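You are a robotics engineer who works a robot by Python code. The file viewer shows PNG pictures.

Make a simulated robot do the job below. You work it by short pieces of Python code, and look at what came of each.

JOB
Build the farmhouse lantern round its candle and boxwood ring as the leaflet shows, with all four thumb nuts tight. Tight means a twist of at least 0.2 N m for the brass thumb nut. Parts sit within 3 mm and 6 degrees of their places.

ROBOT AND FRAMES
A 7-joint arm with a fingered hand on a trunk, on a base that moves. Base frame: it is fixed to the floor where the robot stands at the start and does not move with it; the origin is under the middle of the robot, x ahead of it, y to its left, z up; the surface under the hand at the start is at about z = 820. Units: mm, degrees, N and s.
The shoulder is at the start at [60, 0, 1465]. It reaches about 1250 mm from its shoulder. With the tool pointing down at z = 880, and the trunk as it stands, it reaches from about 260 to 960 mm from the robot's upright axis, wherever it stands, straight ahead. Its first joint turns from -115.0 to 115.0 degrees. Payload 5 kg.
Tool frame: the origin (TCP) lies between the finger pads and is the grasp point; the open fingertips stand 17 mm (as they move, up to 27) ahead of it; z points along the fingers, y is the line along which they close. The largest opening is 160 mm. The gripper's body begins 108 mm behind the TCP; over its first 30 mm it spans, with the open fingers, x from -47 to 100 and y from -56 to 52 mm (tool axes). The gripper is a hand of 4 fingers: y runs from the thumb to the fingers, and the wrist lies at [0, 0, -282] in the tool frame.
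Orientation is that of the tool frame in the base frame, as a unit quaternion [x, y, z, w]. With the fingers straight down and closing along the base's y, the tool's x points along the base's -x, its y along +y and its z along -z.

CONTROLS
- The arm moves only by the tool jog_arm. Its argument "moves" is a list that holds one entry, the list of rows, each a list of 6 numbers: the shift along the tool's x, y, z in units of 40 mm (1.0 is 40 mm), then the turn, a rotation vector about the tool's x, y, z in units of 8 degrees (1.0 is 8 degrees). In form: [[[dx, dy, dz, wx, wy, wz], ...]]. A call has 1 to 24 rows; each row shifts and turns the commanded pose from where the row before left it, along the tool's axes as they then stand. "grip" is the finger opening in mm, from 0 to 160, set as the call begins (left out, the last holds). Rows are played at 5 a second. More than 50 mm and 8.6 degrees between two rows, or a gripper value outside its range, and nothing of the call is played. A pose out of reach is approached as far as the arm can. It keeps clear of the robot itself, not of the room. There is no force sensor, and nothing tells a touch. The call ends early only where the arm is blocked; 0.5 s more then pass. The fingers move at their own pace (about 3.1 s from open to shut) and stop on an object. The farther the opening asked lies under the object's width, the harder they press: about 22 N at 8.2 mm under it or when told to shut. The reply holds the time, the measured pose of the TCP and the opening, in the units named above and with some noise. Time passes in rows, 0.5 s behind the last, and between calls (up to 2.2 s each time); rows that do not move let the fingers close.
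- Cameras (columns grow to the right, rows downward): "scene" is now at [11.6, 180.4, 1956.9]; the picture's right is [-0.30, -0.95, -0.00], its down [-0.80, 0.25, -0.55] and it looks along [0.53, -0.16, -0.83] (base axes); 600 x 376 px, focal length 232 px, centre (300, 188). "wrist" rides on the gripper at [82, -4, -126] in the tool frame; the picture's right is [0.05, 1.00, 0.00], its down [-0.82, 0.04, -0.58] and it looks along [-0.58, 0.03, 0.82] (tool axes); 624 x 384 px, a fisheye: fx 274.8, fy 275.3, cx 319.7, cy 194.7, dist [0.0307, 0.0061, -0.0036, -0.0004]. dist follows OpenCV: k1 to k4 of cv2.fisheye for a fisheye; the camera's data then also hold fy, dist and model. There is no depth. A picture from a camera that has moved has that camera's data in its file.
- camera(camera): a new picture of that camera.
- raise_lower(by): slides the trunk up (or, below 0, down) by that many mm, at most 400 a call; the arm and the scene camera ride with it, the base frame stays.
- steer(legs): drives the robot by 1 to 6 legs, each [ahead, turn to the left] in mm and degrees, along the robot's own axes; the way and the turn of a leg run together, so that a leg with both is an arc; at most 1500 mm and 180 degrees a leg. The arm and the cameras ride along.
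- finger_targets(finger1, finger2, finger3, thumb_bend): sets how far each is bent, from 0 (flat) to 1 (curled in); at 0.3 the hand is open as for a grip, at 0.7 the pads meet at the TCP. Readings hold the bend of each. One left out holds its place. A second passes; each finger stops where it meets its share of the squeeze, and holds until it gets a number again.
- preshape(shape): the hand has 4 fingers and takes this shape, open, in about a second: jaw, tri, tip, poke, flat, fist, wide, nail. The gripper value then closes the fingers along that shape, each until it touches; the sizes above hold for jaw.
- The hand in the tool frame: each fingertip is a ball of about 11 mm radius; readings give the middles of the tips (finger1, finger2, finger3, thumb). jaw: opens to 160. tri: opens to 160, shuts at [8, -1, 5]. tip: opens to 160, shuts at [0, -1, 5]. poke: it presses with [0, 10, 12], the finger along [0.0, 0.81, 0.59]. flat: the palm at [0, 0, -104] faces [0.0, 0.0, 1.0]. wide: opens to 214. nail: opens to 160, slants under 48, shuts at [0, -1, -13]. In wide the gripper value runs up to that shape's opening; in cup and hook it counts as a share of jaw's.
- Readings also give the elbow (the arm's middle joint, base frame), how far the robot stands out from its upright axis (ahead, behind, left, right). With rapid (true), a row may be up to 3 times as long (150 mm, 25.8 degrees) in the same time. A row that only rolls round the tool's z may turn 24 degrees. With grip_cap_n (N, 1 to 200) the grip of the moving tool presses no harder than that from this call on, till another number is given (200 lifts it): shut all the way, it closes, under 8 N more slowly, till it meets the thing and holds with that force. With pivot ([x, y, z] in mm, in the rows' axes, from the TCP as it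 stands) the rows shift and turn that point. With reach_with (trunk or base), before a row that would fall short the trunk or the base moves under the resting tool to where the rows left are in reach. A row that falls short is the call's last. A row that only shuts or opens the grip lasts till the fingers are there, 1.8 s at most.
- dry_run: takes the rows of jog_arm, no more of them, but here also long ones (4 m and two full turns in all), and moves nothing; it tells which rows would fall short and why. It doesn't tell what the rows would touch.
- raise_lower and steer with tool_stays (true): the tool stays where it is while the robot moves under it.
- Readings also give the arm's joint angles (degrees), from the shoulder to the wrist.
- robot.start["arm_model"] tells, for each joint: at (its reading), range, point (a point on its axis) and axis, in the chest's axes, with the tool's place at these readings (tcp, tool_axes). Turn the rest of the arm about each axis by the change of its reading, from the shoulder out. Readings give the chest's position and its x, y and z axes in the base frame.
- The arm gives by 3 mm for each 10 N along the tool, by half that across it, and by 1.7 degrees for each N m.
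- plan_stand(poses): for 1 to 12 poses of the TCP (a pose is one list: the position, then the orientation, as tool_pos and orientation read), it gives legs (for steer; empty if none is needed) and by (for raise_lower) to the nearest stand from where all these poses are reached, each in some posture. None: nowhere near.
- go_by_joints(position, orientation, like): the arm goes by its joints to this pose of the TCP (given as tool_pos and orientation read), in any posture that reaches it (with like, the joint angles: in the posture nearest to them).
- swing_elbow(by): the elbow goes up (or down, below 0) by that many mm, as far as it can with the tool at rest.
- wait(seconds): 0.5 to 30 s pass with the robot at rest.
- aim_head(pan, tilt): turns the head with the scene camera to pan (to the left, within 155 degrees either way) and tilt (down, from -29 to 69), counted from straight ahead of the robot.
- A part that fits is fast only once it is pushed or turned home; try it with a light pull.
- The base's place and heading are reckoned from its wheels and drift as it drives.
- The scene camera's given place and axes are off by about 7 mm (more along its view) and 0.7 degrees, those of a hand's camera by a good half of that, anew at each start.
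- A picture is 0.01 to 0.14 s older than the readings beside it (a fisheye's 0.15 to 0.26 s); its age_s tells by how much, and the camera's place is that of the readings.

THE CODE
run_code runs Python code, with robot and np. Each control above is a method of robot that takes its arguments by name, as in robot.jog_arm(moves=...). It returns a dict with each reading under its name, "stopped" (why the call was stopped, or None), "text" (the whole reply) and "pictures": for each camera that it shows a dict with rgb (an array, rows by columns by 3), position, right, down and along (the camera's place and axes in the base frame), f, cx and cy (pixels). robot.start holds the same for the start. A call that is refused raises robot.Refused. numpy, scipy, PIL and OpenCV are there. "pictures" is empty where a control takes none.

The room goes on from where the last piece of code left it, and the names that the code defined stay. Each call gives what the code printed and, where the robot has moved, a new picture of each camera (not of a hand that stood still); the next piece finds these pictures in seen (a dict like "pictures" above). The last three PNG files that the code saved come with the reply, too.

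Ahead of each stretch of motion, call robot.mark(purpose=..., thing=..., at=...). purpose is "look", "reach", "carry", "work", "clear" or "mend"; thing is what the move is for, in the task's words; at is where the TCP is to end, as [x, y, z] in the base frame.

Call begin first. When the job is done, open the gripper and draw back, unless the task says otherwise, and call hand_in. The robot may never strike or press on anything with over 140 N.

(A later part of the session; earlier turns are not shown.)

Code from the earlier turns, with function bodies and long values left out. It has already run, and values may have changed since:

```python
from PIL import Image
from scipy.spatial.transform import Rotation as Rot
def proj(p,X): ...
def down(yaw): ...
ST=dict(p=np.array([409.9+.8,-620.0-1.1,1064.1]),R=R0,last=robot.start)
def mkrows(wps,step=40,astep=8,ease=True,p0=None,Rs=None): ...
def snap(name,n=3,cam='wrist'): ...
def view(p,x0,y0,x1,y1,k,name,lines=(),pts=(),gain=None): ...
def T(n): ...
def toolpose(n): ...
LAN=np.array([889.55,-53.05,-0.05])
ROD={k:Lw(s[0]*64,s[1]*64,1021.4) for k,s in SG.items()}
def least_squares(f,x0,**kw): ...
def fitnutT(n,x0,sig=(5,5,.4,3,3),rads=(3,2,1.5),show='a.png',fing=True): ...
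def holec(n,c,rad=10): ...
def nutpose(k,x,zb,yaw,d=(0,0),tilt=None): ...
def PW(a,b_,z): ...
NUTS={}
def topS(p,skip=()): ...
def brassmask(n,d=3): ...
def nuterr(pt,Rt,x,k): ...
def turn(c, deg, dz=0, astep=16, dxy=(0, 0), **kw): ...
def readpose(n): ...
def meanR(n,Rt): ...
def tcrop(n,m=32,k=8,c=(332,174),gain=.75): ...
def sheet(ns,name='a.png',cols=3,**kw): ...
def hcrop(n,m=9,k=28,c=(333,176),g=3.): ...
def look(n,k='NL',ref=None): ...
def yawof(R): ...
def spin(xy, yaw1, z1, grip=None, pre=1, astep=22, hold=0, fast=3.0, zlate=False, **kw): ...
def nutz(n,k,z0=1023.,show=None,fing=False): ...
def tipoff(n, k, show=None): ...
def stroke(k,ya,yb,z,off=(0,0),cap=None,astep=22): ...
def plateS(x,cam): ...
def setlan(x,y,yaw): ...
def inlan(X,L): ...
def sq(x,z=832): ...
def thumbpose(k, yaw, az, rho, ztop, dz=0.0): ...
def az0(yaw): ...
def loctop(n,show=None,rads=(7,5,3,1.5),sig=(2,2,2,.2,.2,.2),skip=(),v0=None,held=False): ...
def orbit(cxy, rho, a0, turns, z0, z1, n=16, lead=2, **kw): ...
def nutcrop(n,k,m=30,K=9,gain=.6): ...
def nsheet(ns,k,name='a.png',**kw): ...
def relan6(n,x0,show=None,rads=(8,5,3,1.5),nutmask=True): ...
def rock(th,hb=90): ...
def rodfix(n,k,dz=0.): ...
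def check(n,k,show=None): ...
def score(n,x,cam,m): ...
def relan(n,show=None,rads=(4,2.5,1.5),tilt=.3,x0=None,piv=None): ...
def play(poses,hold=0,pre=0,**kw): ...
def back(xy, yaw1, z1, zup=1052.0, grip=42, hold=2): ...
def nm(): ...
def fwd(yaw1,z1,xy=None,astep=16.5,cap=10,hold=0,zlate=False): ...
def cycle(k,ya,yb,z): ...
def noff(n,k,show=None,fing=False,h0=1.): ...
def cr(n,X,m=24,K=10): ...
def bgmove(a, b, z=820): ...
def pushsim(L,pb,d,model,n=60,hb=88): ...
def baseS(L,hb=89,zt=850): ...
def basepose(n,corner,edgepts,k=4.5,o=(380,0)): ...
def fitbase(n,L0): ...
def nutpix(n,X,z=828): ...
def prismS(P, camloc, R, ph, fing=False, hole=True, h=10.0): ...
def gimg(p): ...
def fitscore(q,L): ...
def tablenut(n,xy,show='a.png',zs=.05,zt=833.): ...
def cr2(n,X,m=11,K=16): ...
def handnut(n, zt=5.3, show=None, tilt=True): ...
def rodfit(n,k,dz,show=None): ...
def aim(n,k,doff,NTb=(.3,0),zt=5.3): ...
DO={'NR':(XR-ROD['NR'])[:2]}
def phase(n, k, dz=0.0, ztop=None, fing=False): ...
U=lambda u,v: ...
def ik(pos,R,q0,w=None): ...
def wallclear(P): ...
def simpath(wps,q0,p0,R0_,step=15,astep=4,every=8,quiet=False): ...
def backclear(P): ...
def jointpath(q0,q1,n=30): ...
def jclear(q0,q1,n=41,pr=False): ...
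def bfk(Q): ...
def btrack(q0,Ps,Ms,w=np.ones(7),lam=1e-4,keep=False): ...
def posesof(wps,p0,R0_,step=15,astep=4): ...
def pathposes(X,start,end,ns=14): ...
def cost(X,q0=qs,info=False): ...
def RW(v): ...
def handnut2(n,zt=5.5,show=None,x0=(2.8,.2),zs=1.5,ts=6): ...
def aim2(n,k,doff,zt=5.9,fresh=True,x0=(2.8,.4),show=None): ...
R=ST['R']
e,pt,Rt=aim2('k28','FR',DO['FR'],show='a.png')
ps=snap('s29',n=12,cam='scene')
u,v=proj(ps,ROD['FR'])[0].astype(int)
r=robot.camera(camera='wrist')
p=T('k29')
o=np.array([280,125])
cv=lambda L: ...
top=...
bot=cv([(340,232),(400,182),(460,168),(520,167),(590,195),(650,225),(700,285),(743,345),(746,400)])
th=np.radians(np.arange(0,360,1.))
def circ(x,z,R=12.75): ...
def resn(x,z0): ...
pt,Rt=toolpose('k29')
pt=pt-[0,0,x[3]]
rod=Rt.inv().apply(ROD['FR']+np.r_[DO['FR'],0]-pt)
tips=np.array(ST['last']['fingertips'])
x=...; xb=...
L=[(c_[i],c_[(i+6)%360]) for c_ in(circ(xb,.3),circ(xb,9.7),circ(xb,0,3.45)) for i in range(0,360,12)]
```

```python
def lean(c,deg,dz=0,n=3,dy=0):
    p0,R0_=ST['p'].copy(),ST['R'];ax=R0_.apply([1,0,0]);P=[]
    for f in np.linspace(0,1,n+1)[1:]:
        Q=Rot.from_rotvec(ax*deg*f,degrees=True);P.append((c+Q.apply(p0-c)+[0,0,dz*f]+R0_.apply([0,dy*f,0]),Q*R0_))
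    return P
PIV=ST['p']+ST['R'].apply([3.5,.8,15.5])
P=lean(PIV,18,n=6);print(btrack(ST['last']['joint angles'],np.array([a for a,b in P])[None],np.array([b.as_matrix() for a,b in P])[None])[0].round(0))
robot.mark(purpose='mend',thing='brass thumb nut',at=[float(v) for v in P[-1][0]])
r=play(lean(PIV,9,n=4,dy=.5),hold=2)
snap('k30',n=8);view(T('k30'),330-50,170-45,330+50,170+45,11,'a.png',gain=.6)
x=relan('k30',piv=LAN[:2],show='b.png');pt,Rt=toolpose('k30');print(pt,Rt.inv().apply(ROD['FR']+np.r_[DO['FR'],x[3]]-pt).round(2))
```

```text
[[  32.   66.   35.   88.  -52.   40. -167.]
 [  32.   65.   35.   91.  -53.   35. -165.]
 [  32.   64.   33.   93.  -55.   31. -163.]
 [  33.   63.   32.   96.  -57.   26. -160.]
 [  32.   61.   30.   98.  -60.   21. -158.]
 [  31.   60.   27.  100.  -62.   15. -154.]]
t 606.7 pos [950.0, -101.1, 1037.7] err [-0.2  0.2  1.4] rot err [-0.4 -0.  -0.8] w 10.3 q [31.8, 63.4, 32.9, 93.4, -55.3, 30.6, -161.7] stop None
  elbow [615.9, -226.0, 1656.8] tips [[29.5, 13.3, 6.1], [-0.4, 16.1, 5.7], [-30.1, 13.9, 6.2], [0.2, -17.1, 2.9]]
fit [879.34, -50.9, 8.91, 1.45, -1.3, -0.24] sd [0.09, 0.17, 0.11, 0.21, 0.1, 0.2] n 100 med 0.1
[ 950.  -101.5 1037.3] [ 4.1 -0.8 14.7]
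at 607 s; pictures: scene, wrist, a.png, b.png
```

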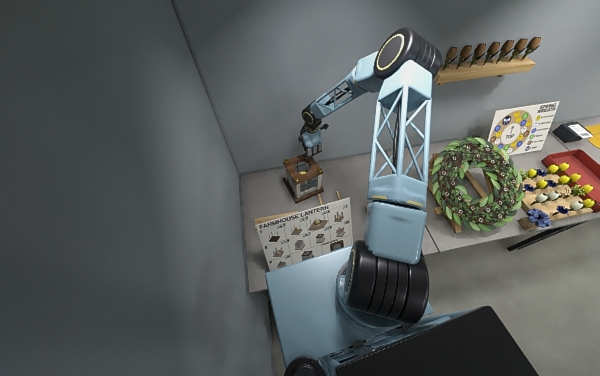

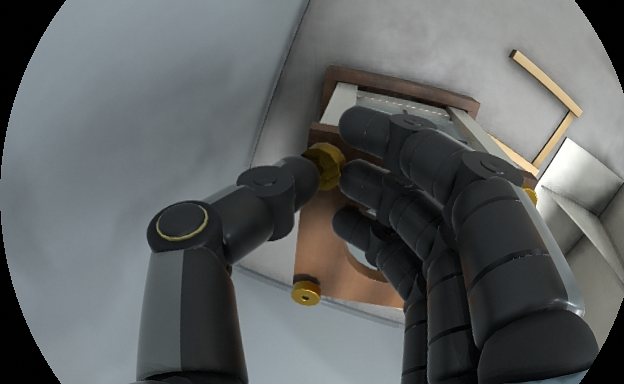

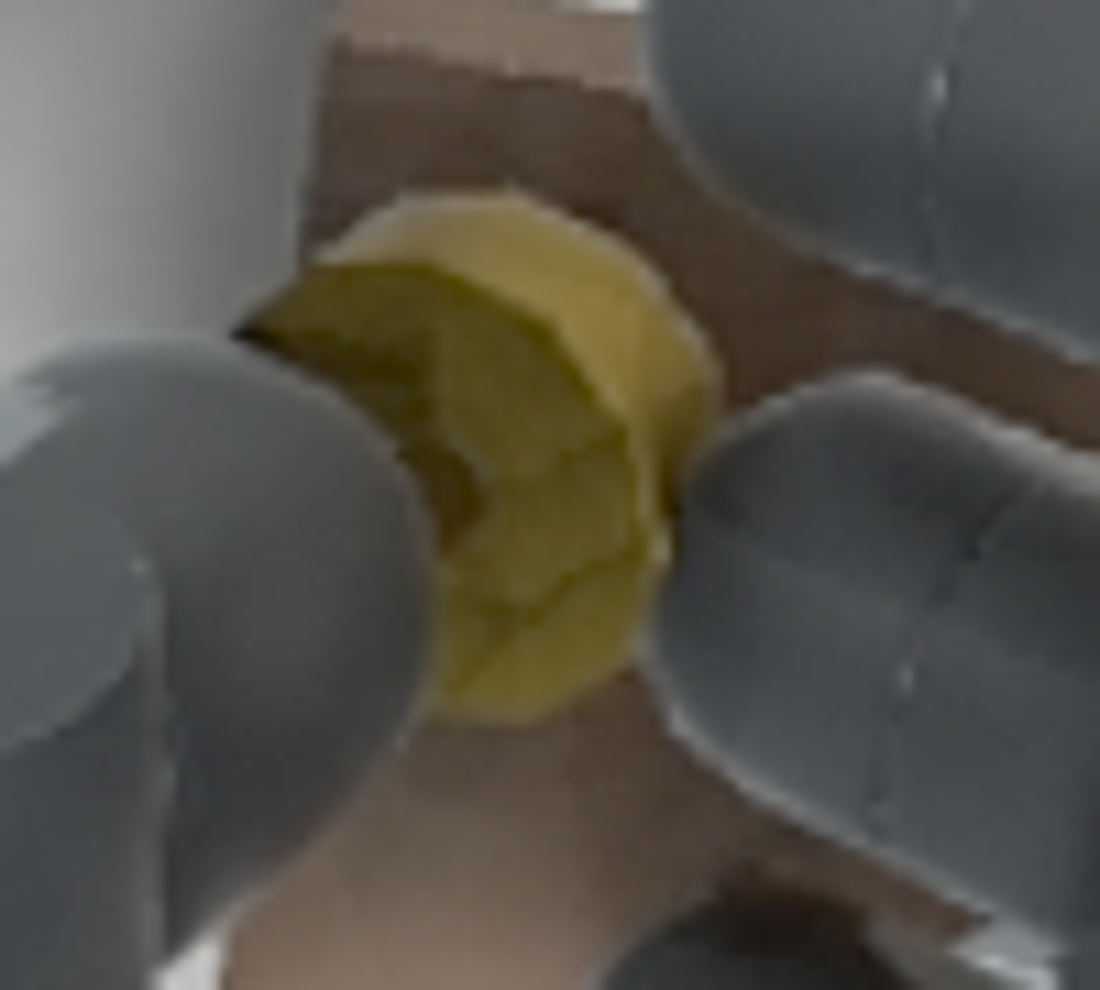

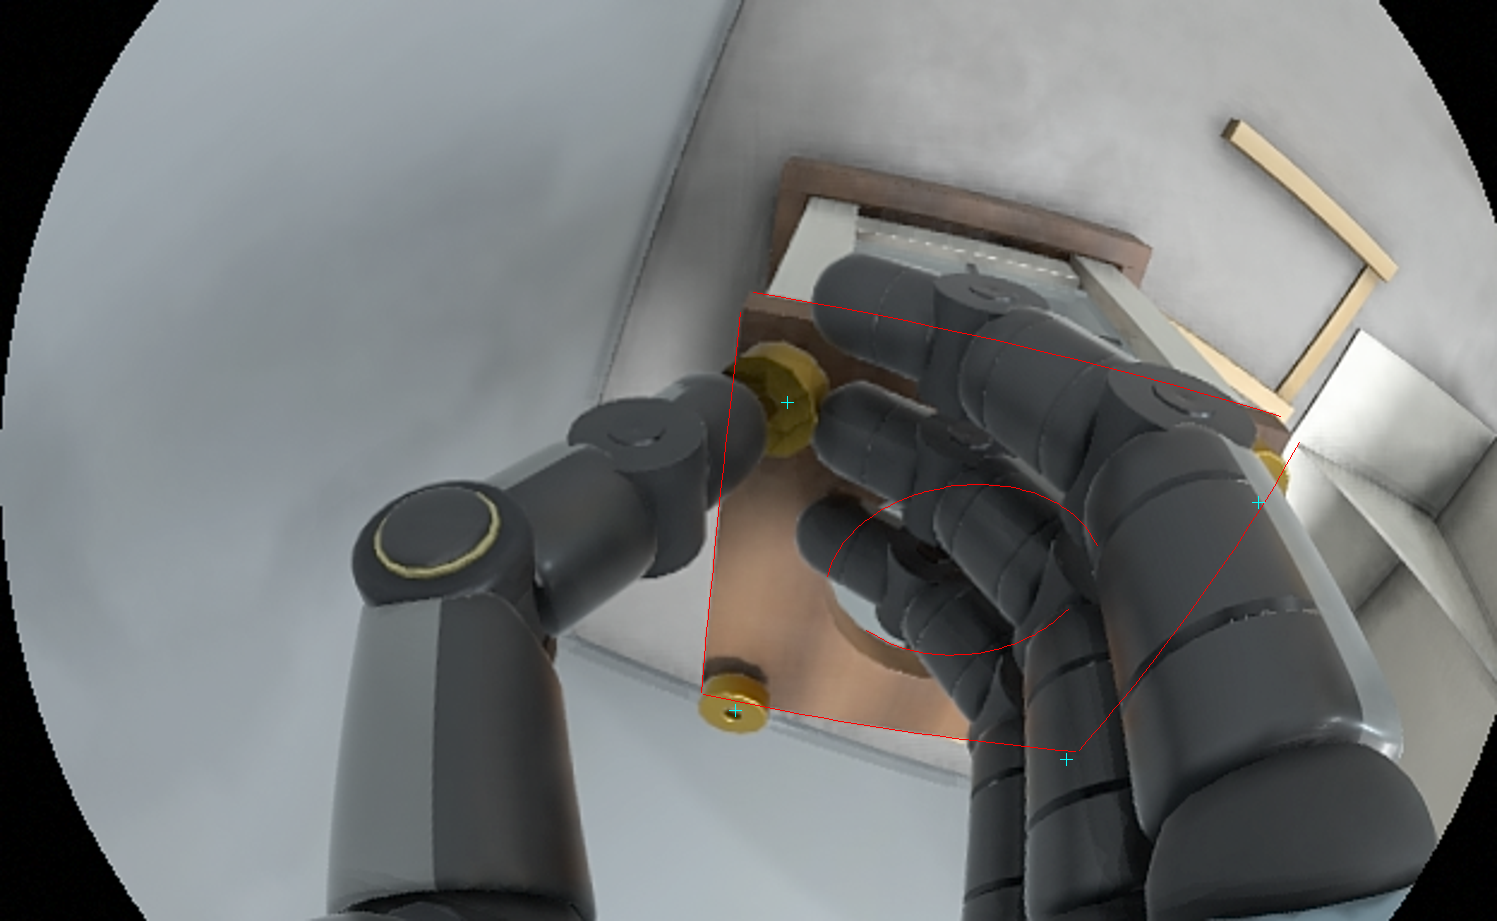

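```python
def tiltfit(n,top_,bot_,rod,zs=(6,8,10,12),zb=10):
    global top,bot,p
    p=T(n);top=cv(top_);bot=cv(bot_);tips=np.array(ST['last']['fingertips']);pt,Rt=toolpose(n)
    for z0 in zs:
        s=least_squares(resn,[3,-5,z0,-20,0],args=(z0,),diff_step=1e-2);x=s.x;Rn=Rot.from_rotvec([x[3],x[4],0],degrees=True);l=Rn.inv().apply(rod-x[:3]);ks=[Rn.inv().apply(t-x[:3]) for t in(tips[1],tips[3])]
        ds=[np.hypot(max(np.hypot(*k[:2])-12.75,0),max(-k[2],k[2]-10,0)) for k in ks];a=(Rt*Rn).apply([0,0,1])
        print(x.round(1),'rms',round(np.sqrt((s.fun**2).mean()),2),'rod in nut',l.round(1),'dist',np.round(ds,1),'thumb',ks[1].round(1),'finger',ks[0].round(1),'world tilt %.1f'%np.degrees(np.arccos(-a[2])))
        if z0==zb:xb=x
    L=[(c_[i],c_[(i+6)%360]) for c_ in(circ(xb,.3),circ(xb,9.7),circ(xb,0,3.45)) for i in range(0,360,12)]
    view(p,330-50,170-45,330+50,170+45,11,'a.png',gain=.6,lines=L,pts=[rod])
rod=Rt.inv().apply(np.r_[953.5,-104.6,1021.4]-pt);print(rod)
tiltfit('k30',[(238,328),(275,295),(315,266),(370,262),(430,266),(490,295),(550,325),(595,385),(628,435),(650,520),(630,668),(590,690),(520,720),(470,722),(435,715)],[(345,235),(405,195),(460,192),(515,190),(575,220),(630,250),(680,310),(718,365),(720,410)],rod)
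```

```text
[ 3.8 -0.2 16.1]
[  4.3  -5.5   6.2 -27.4   2.8] rms 0.7 rod in nut [-1.1  0.2 11.2] dist [7.4 8.5] thumb [-3.8 -8.7 -8.5] finger [-4.9 19.5  9.3] world tilt 18.6
[  3.4  -5.4   8.1 -28.1   2.2] rms 0.5 rod in nut [0.  0.8 9.5] dist [ 7.8 10.2] thumb [ -2.9  -7.8 -10.2] finger [-3.9 20.1  7.8] world tilt 19.3
[  2.4  -5.2  10.  -28.6   1.9] rms 0.38 rod in nut [1.1 1.5 7.8] dist [ 8.3 12. ] thumb [ -1.9  -7.  -12. ] finger [-2.9 20.8  6.3] world tilt 19.8
[  1.5  -5.1  11.9 -28.5   1.4] rms 0.4 rod in nut [2.1 2.3 6.1] dist [ 9.  13.7] thumb [ -1.   -6.2 -13.7] finger [-1.9 21.6  4.6] world tilt 19.6
at 607 s; pictures: a.png
```

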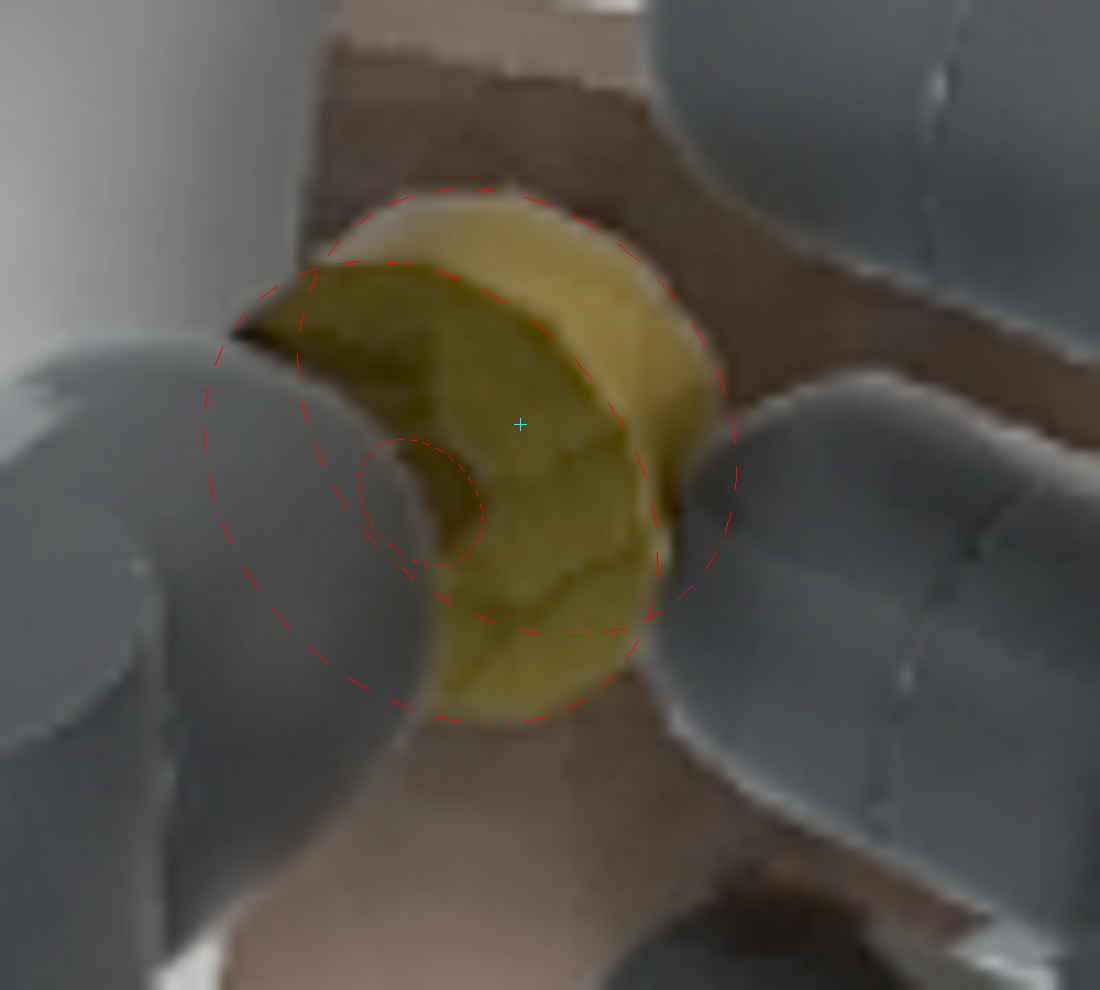

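```python
p_=ST['p'].copy();R=ST['R'];robot.mark(purpose='mend',thing='brass thumb nut',at=[float(v) for v in p_+[0,0,7]])
r=play([(p_+[0,0,z],R) for z in(1.5,3,5,7)],hold=2)
snap('k31',n=8);view(T('k31'),330-50,170-45,330+50,170+45,11,'a.png',gain=.6)
```

```text
t 608.0 pos [949.9, -99.8, 1042.2] err [-0.3  1.5 -1.1] rot err [-0.3  0.1 -0.8] w 9.6 q [31.9, 63.0, 33.1, 93.7, -55.2, 30.8, -161.7] stop None
  elbow [618.0, -223.4, 1658.8] tips [[30.3, 15.0, 5.7], [0.7, 15.9, 7.4], [-29.8, 16.1, 6.9], [-0.2, -17.5, 3.8]]
at 608 s; pictures: scene, wrist, a.png
```

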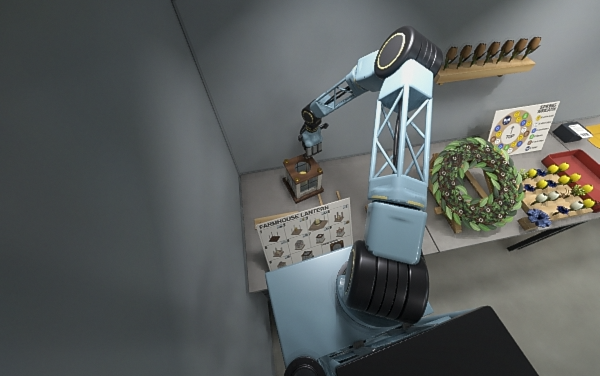

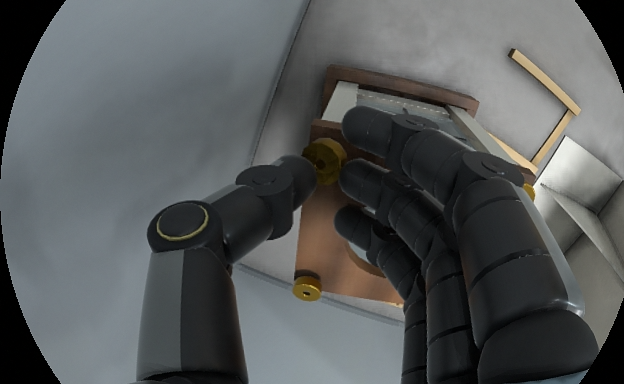

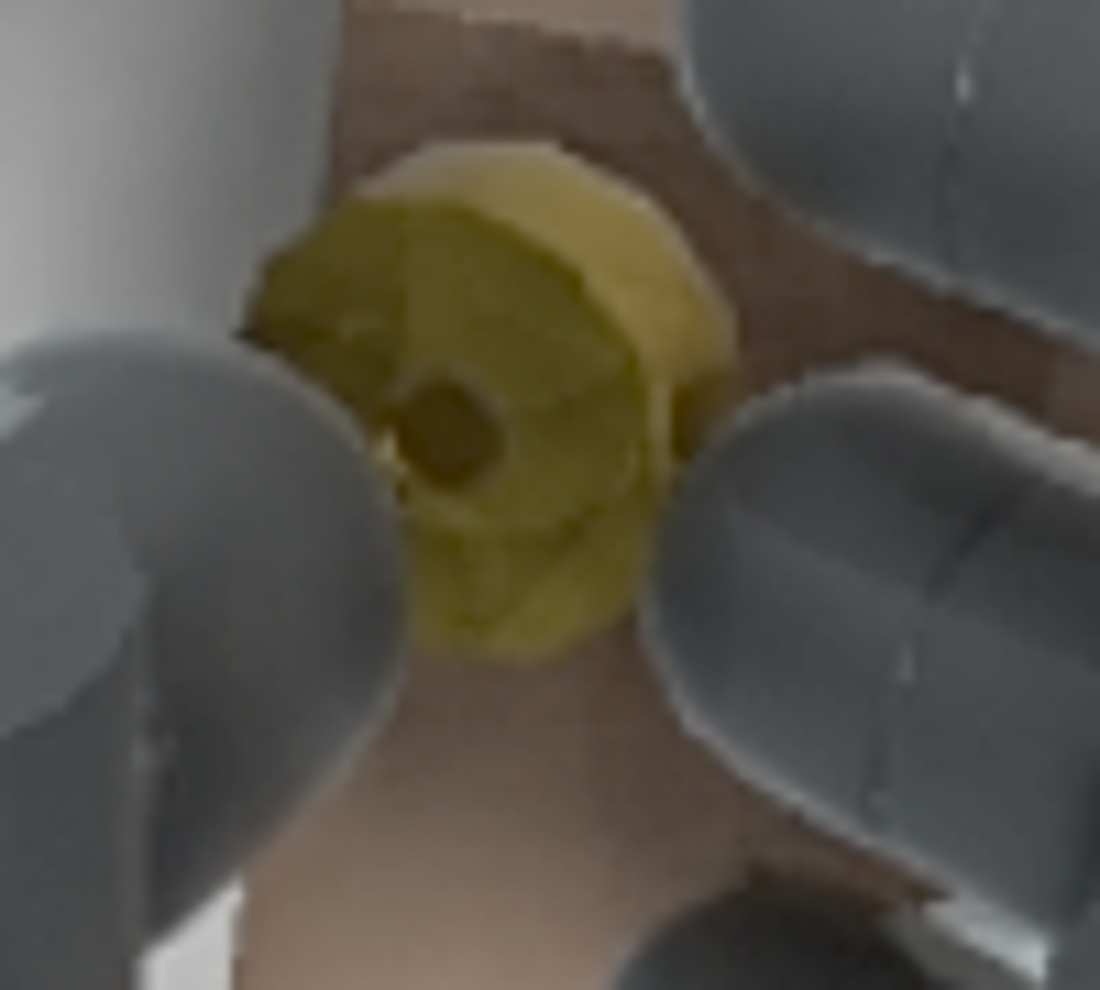

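```python
x=relan('k31',piv=LAN[:2]);pt,Rt=toolpose('k31');print(pt)
RODW=np.r_[953.5,-104.6,1021.4];rod=Rt.inv().apply(RODW-pt);print(rod)
tiltfit('k31',[(243,325),(262,262),(305,230),(350,202),(400,200),(455,205),(520,235),(575,270),(610,320),(638,370),(652,450),(625,600),(580,635),(530,662),(480,658),(430,642)],[(390,168),(440,143),(500,142),(550,145),(600,170),(650,205),(700,270),(733,330),(733,370)],rod,zs=(10,12,14,16,18),zb=14)
```

```text
fit [879.78, -51.38, 8.93, 0.65, -0.57, -0.07] sd [0.08, 0.16, 0.1, 0.19, 0.1, 0.19] n 100 med 0.09
[ 950.4 -101.8 1042. ]
[ 3.3  0.9 20.7]
[  5.6  -4.9  10.3 -31.7   0.7] rms 0.93 rod in nut [-2.4 -0.5 11.9] dist [ 7.1 12.2] thumb [ -5.7  -7.3 -12.2] finger [-5.  19.2  8.4] world tilt 22.7
[  4.8  -4.8  12.2 -31.8   0.1] rms 0.7 rod in nut [-1.5  0.3 10.2] dist [ 7.7 13.9] thumb [ -5.   -6.4 -13.9] finger [-4.1 20.1  6.8] world tilt 22.8
[  3.8  -4.6  14.1 -31.2  -0.3] rms 0.5 rod in nut [-0.5  1.3  8.5] dist [ 8.5 15.5] thumb [ -4.1  -5.7 -15.5] finger [-3.1 21.   4.9] world tilt 22.3
[  3.   -4.5  16.  -31.   -0.8] rms 0.37 rod in nut [0.5 2.2 6.8] dist [ 9.2 17.1] thumb [ -3.4  -4.9 -17.1] finger [-2.3 21.9  3.1] world tilt 22.0
[  2.   -4.3  17.9 -30.6  -1.2] rms 0.38 rod in nut [1.4 3.1 5. ] dist [10.1 18.8] thumb [ -2.6  -4.2 -18.8] finger [-1.4 22.8  1.2] world tilt 21.6
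at 608 s; pictures: a.png
```

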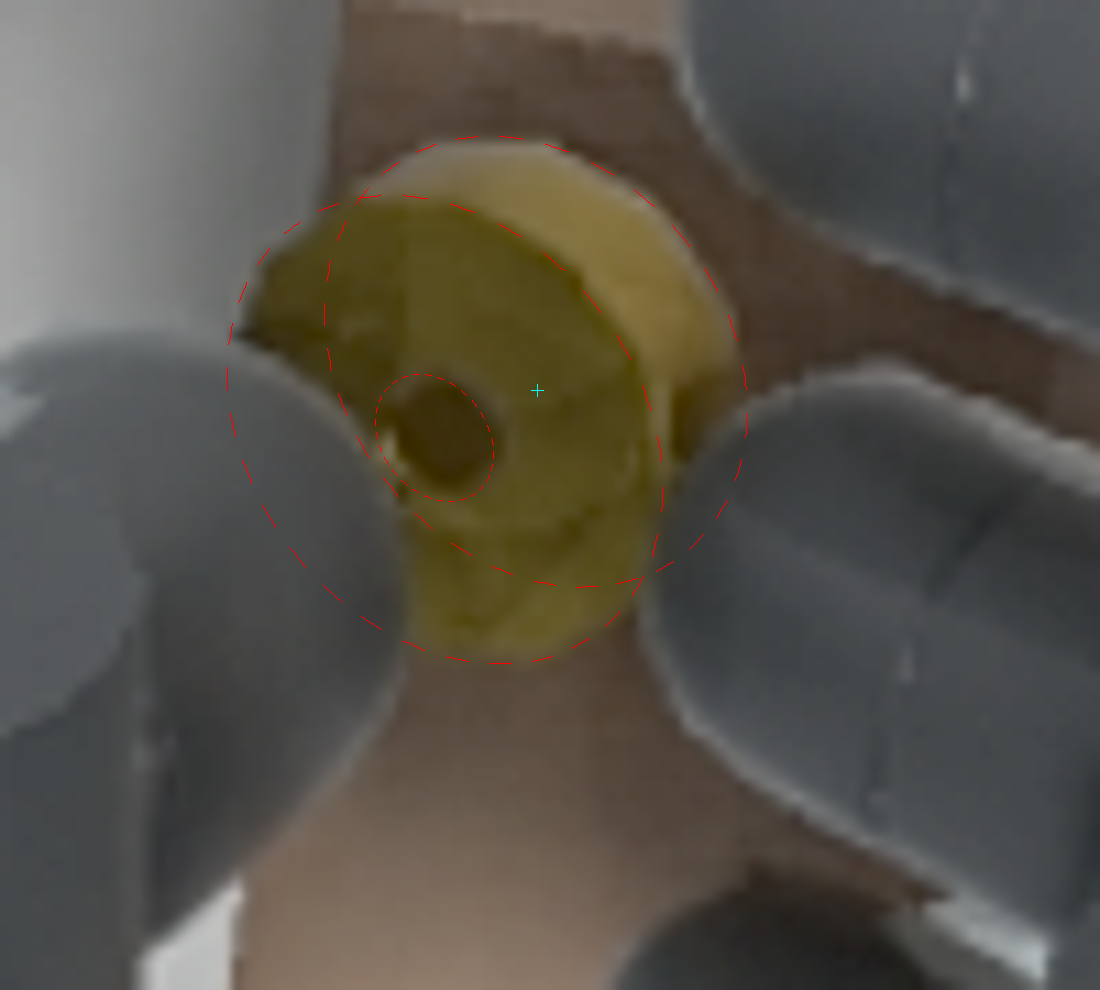

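```python
p_=ST['p'].copy();R=ST['R'];yh=R.apply([0,1,0]);yh[2]=0;yh/=np.linalg.norm(yh);xh=R.apply([1,0,0]);Z=np.array([0,0,1.])
robot.mark(purpose='mend',thing='brass thumb nut',at=[float(v) for v in p_+Z*15])
r=play([(p_+yh*2+Z*.3,R),(p_+yh*4+Z*2,R),(p_+yh*4.5+Z*7,R),(p_+yh*3+Z*13+xh,R),(p_+yh*0+Z*15.5+xh*2,R)],hold=2)
snap('k32',n=8);view(T('k32'),330-50,170-45,330+50,170+45,11,'a.png',gain=.6)
```

```text
t 609.7 pos [950.7, -103.3, 1057.0] err [ 0.1 -0.  -1.8] rot err [-0.2 -0.  -0.8] w 9.8 q [32.7, 61.9, 34.1, 94.0, -54.4, 31.8, -162.6] stop None
  elbow [608.2, -226.3, 1667.5] tips [[30.3, 15.0, 5.7], [-0.3, 15.2, 5.9], [-29.8, 16.1, 6.9], [-0.2, -17.5, 3.8]]
at 610 s; pictures: scene, wrist, a.png
```

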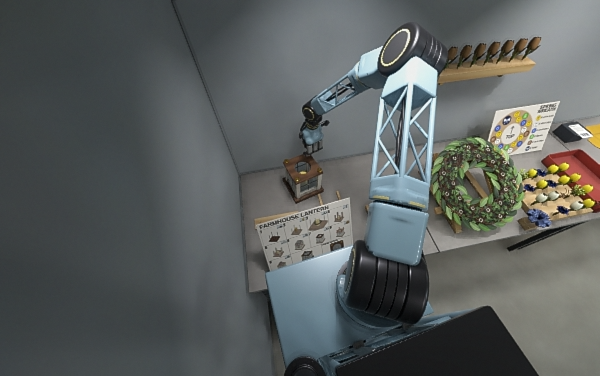

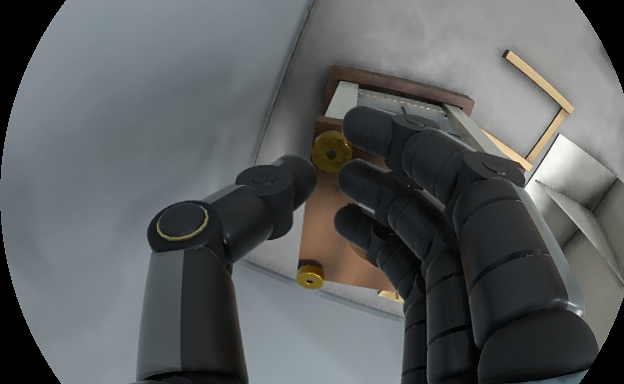

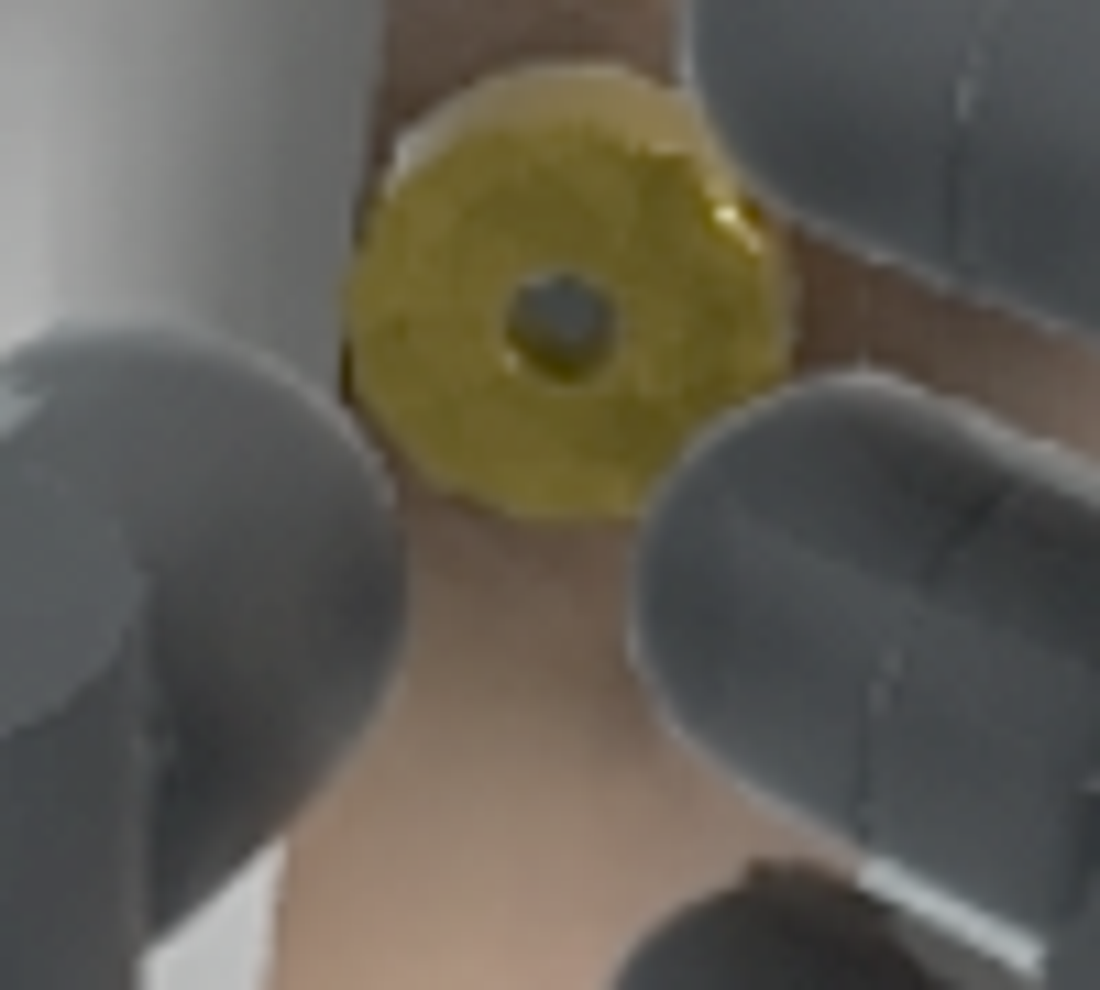

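```python
NUTS['FR']=1012.;setlan(879.7,-50.6,8.9)
tg=np.array([953.5,-103.7,1029.]);robot.mark(purpose='reach',thing='brass thumb nut',at=[float(v) for v in tg])
rows,poses=mkrows([(np.r_[952.5,-103.7,1052],down(104))],step=10,astep=3.5,ease=False)
r=play(poses+[(np.r_[tg[:2],z],down(104)) for z in(1046,1038,1032,1029)],hold=2,grip=42);ST['yaw']=104.
pt,Rt,X,x=check('k33','FR',show='a.png');print(x.round(2));h,xn=noff('k33','FR',show='b.png',h0=-2.3)
```

```text
t 611.6 pos [954.1, -104.2, 1028.9] err [ 0.6 -0.5 -0.1] rot err [-0.4  0.3 -0.8] w 41.3 q [30.2, 67.7, 35.1, 84.8, -50.2, 44.3, -167.9] stop None
  elbow [630.9, -217.0, 1622.5] tips [[29.7, 30.9, 6.2], [-0.3, 31.3, 7.1], [-29.9, 31.1, 6.6], [-0.2, -34.2, 4.1]]
fit [879.3, -49.92, 8.97, 0.6, -0.02, -0.02] sd [0.07, 0.2, 0.1, 0.29, 0.14, 0.13] n 188 med 0.12
  lantern [879.3 -49.9   9. ] change [-0.4  0.7  0.1]
  hand z 1027.80 (cmd 1029.00) rod in tool [-1.  -0.2  6.4] rod-model [ 0.9 -0.4] contrast 12
  tip-hole px [-0.3 -2. ] hole rows (np.float64(11.0), np.float64(20.875)) tip rows (np.float64(11.0), np.float64(16.625))
[879.3 -49.9   9.    0.6  -0.   -0. ]
  k33 tip over nut -2.83  R 13.25  phase(world) 7.8  (lantern) 28.8  side -0.32
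at 612 s; pictures: scene, wrist, a.png, b.png
```

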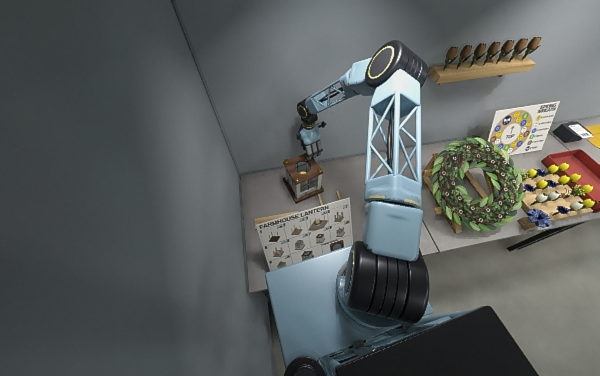

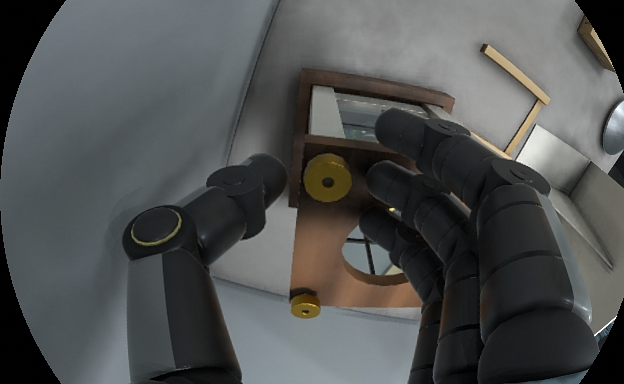

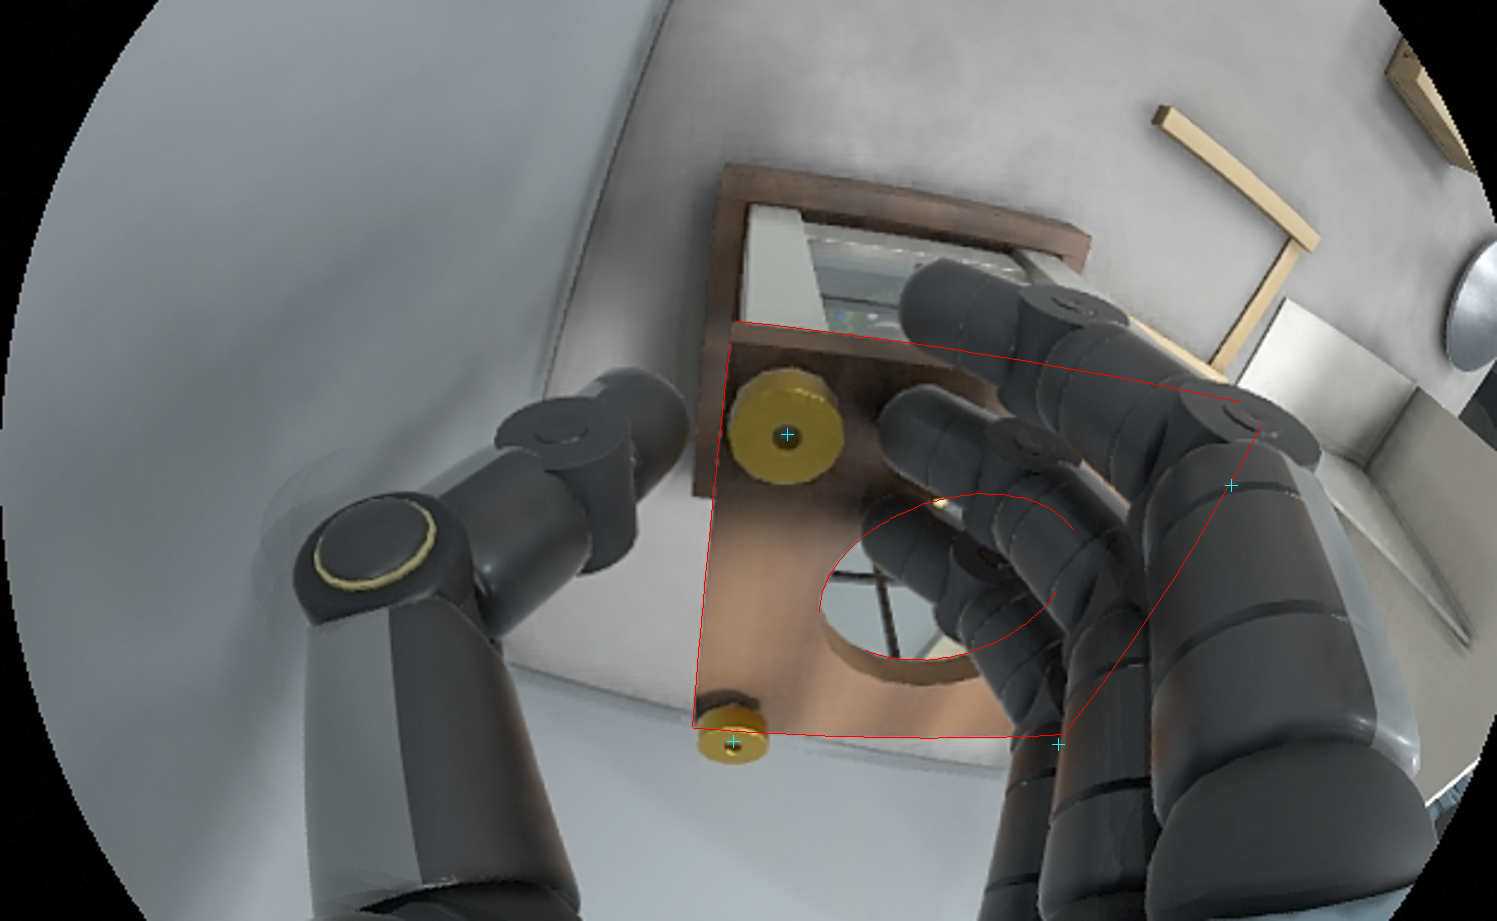

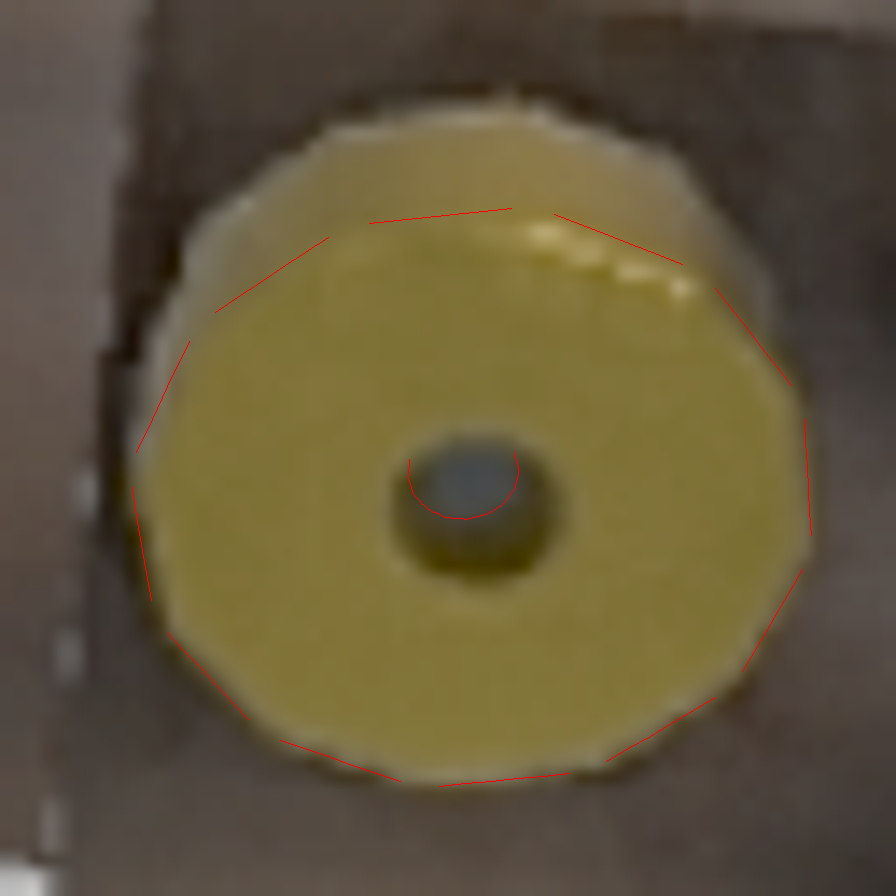

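```python
xy=ST['p'][:2]+ST['R'].apply([-.6,-.2,0])[:2]
r=fwd(-122,1027.6,xy=xy,astep=14,hold=1,zlate=False)
pt,Rt,X,x=check('k34','FR',show='a.png');print(x.round(2));handnut2('k34',zt=4.5,zs=.05,x0=(0,.5),show='b.png')
```

```text
t 617.0 pos [952.4, -101.5, 1026.4] err [-1.1  1.6 -1.2] rot err [-0.2  0.3 -0.6] w 13.2 q [-0.1, 62.1, -11.8, 84.8, 18.0, 35.3, 12.3] stop None
  elbow [671.1, -7.0, 1660.5] tips [[30.5, 13.6, 5.0], [-0.2, 18.9, 7.4], [-29.4, 10.0, 3.4], [0.3, -17.6, 4.0]]
fit [881.57, -50.15, 9.1, 0.49, -0.18, -0.1] sd [0.05, 0.07, 0.05, 0.11, 0.1, 0.06] n 326 med 0.19
  lantern [881.6 -50.1   9.1] change [ 2.3 -0.2  0.1]
  hand z 1026.44 (cmd 1027.60) rod in tool [-0.8  1.4  5. ] rod-model [-0. -1.] contrast 104
  tip-hole px [ 0.1 -1.9] hole rows (np.float64(12.625), np.float64(23.25)) tip rows (np.float64(13.125), np.float64(19.25))
[881.6 -50.1   9.1   0.5  -0.2  -0.1]
  k34 nut top in tool [0.24, 0.07, 4.49] phase 23.8 tilt -12.1
at 617 s; pictures: scene, wrist, a.png, b.png
```

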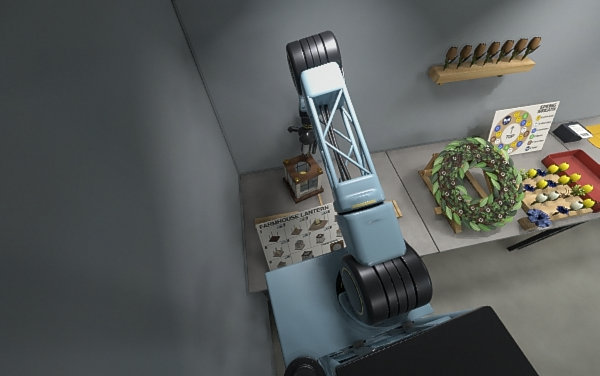

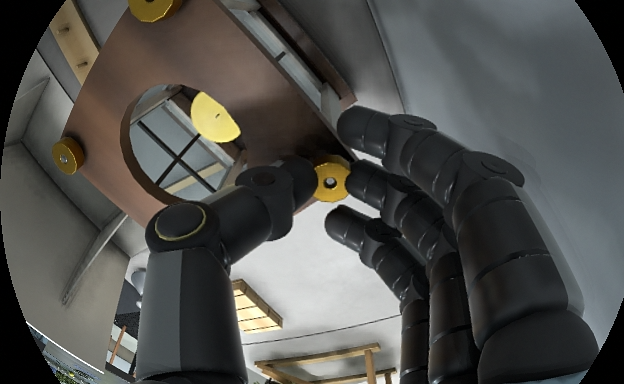

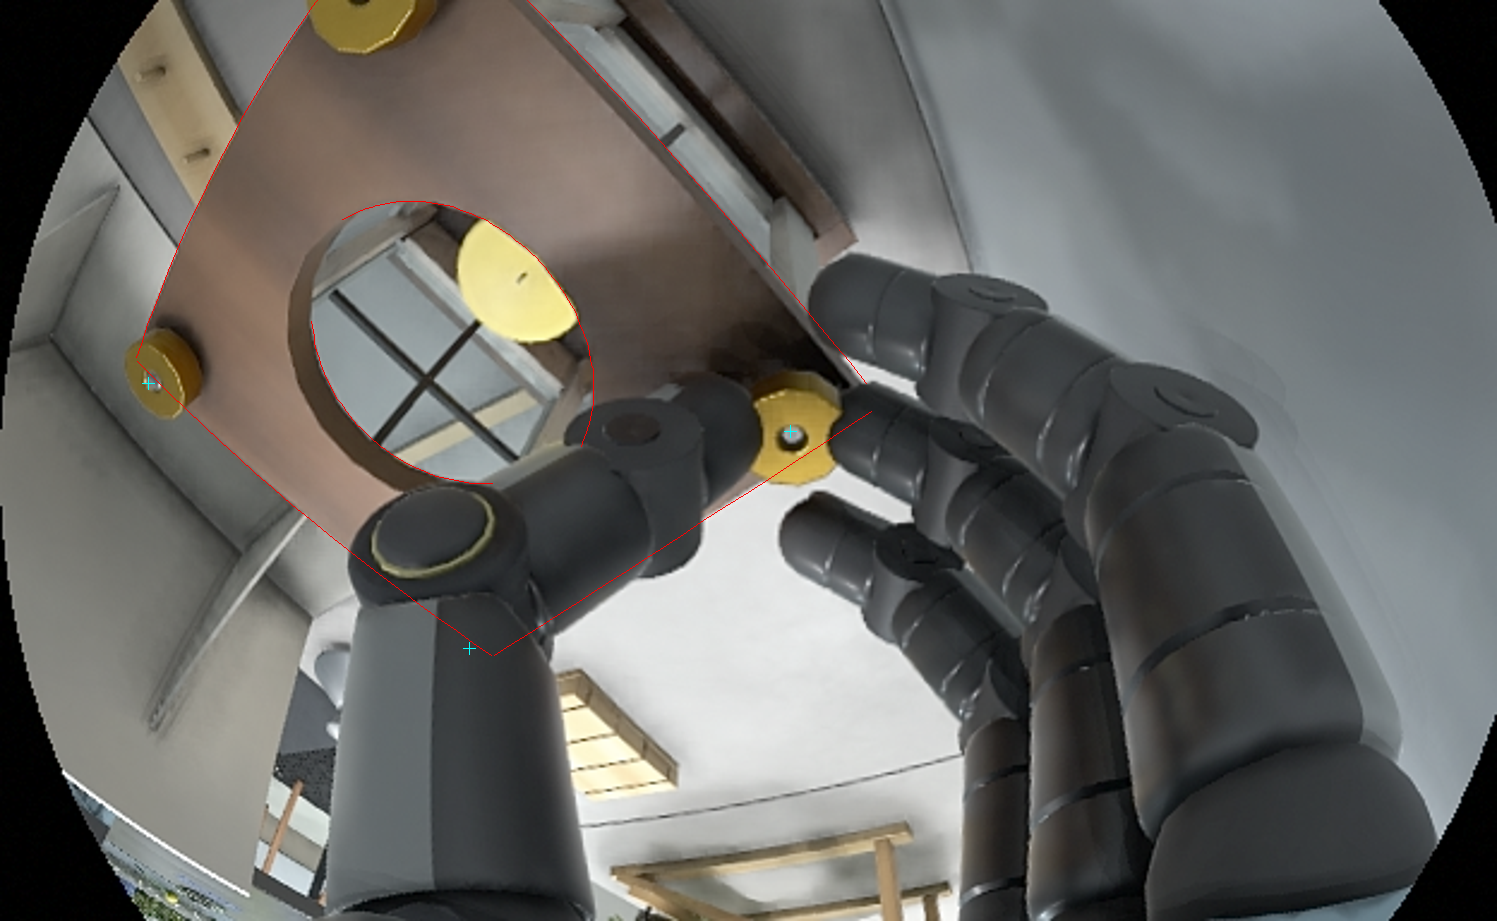

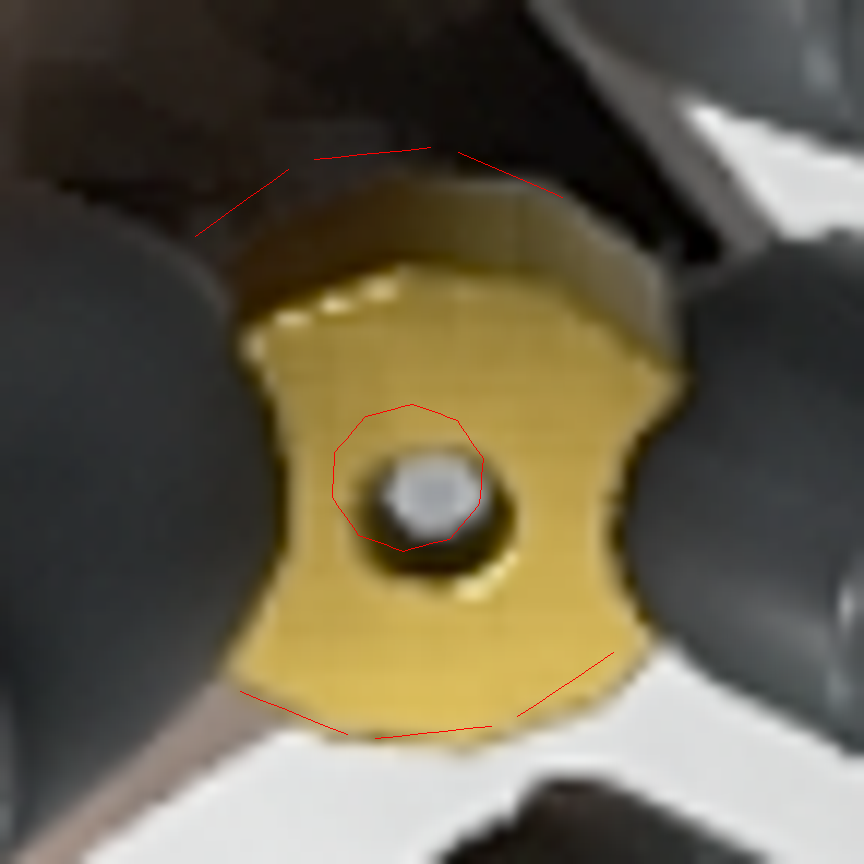

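```python
NW=np.array([.994,-.105])
def backw(xy,yaw1,z1,zup=1052.,grip=42,hold=2,off=14.,astep=22.):
    y0=ST['yaw'];p0=ST['p'].copy();n=int(np.ceil(abs(yaw1-y0)/astep));s=np.cumsum(np.r_[.5,np.ones(n-1),.5]);s/=s[-1]
    P=[(p0+[0,0,8],ST['R'])];b=np.ones(len(s));b[[0,1,-2,-1]]=[.15,.7,.8,.4]
    for i,f in enumerate(s):
        z=zup if 0<i<len(s)-1 else (zup-6 if i==0 else zup-2)
        P.append((np.r_[p0[:2]+(np.array(xy)-p0[:2])*f-NW*off*b[i],z],down(y0+(yaw1-y0)*f)))
    for f,o_ in((.3,.1),(.7,0),(1,0)):P.append((np.r_[xy-NW*off*o_,zup-2+(z1-zup+2)*f],down(yaw1)))
    robot.mark(purpose='work',thing='brass thumb nut',at=[float(v) for v in P[-1][0]])
    r=play(P,pre=1,hold=hold,grip=grip,rapid=True);ST['yaw']=yaw1;return r
r=backw(ST['p'][:2].copy(),104,1028.8)
pt,Rt,X,x=check('k35','FR');h,xn=noff('k35','FR',show='a.png',h0=-2.);nsheet(['k33','k35'],'FR','b.png')
```

```text
t 622.1 pos [954.4, -102.3, 1027.2] err [ 0.9  0.8 -1.6] rot err [-0.3  0.1 -0.8] w 42.1 q [30.6, 68.0, 35.9, 84.9, -51.4, 44.7, -167.0] stop None
  elbow [631.8, -221.9, 1619.0] tips [[30.1, 31.0, 5.5], [-0.7, 31.4, 6.5], [-29.3, 30.9, 6.6], [0.2, -33.8, 4.1]]
fit [880.12, -49.34, 8.87, 0.2, -0.13, 0.15] sd [0.07, 0.2, 0.1, 0.29, 0.14, 0.14] n 182 med 0.13
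  lantern [880.1 -49.3   8.9] change [-1.5  0.8 -0.2]
  hand z 1028.79 (cmd 1028.80) rod in tool [ 0.7 -0.1  7.4] rod-model [ 0.6 -0.4] contrast 30
  tip-hole px [-0.1 -1.7] hole rows (np.float64(9.5), np.float64(19.75)) tip rows (np.float64(9.5), np.float64(16.125))
  k35 tip over nut -2.26  R 13.14  phase(world) 7.0  (lantern) 28.1  side 0.04
at 622 s; pictures: scene, wrist, a.png, b.png
```

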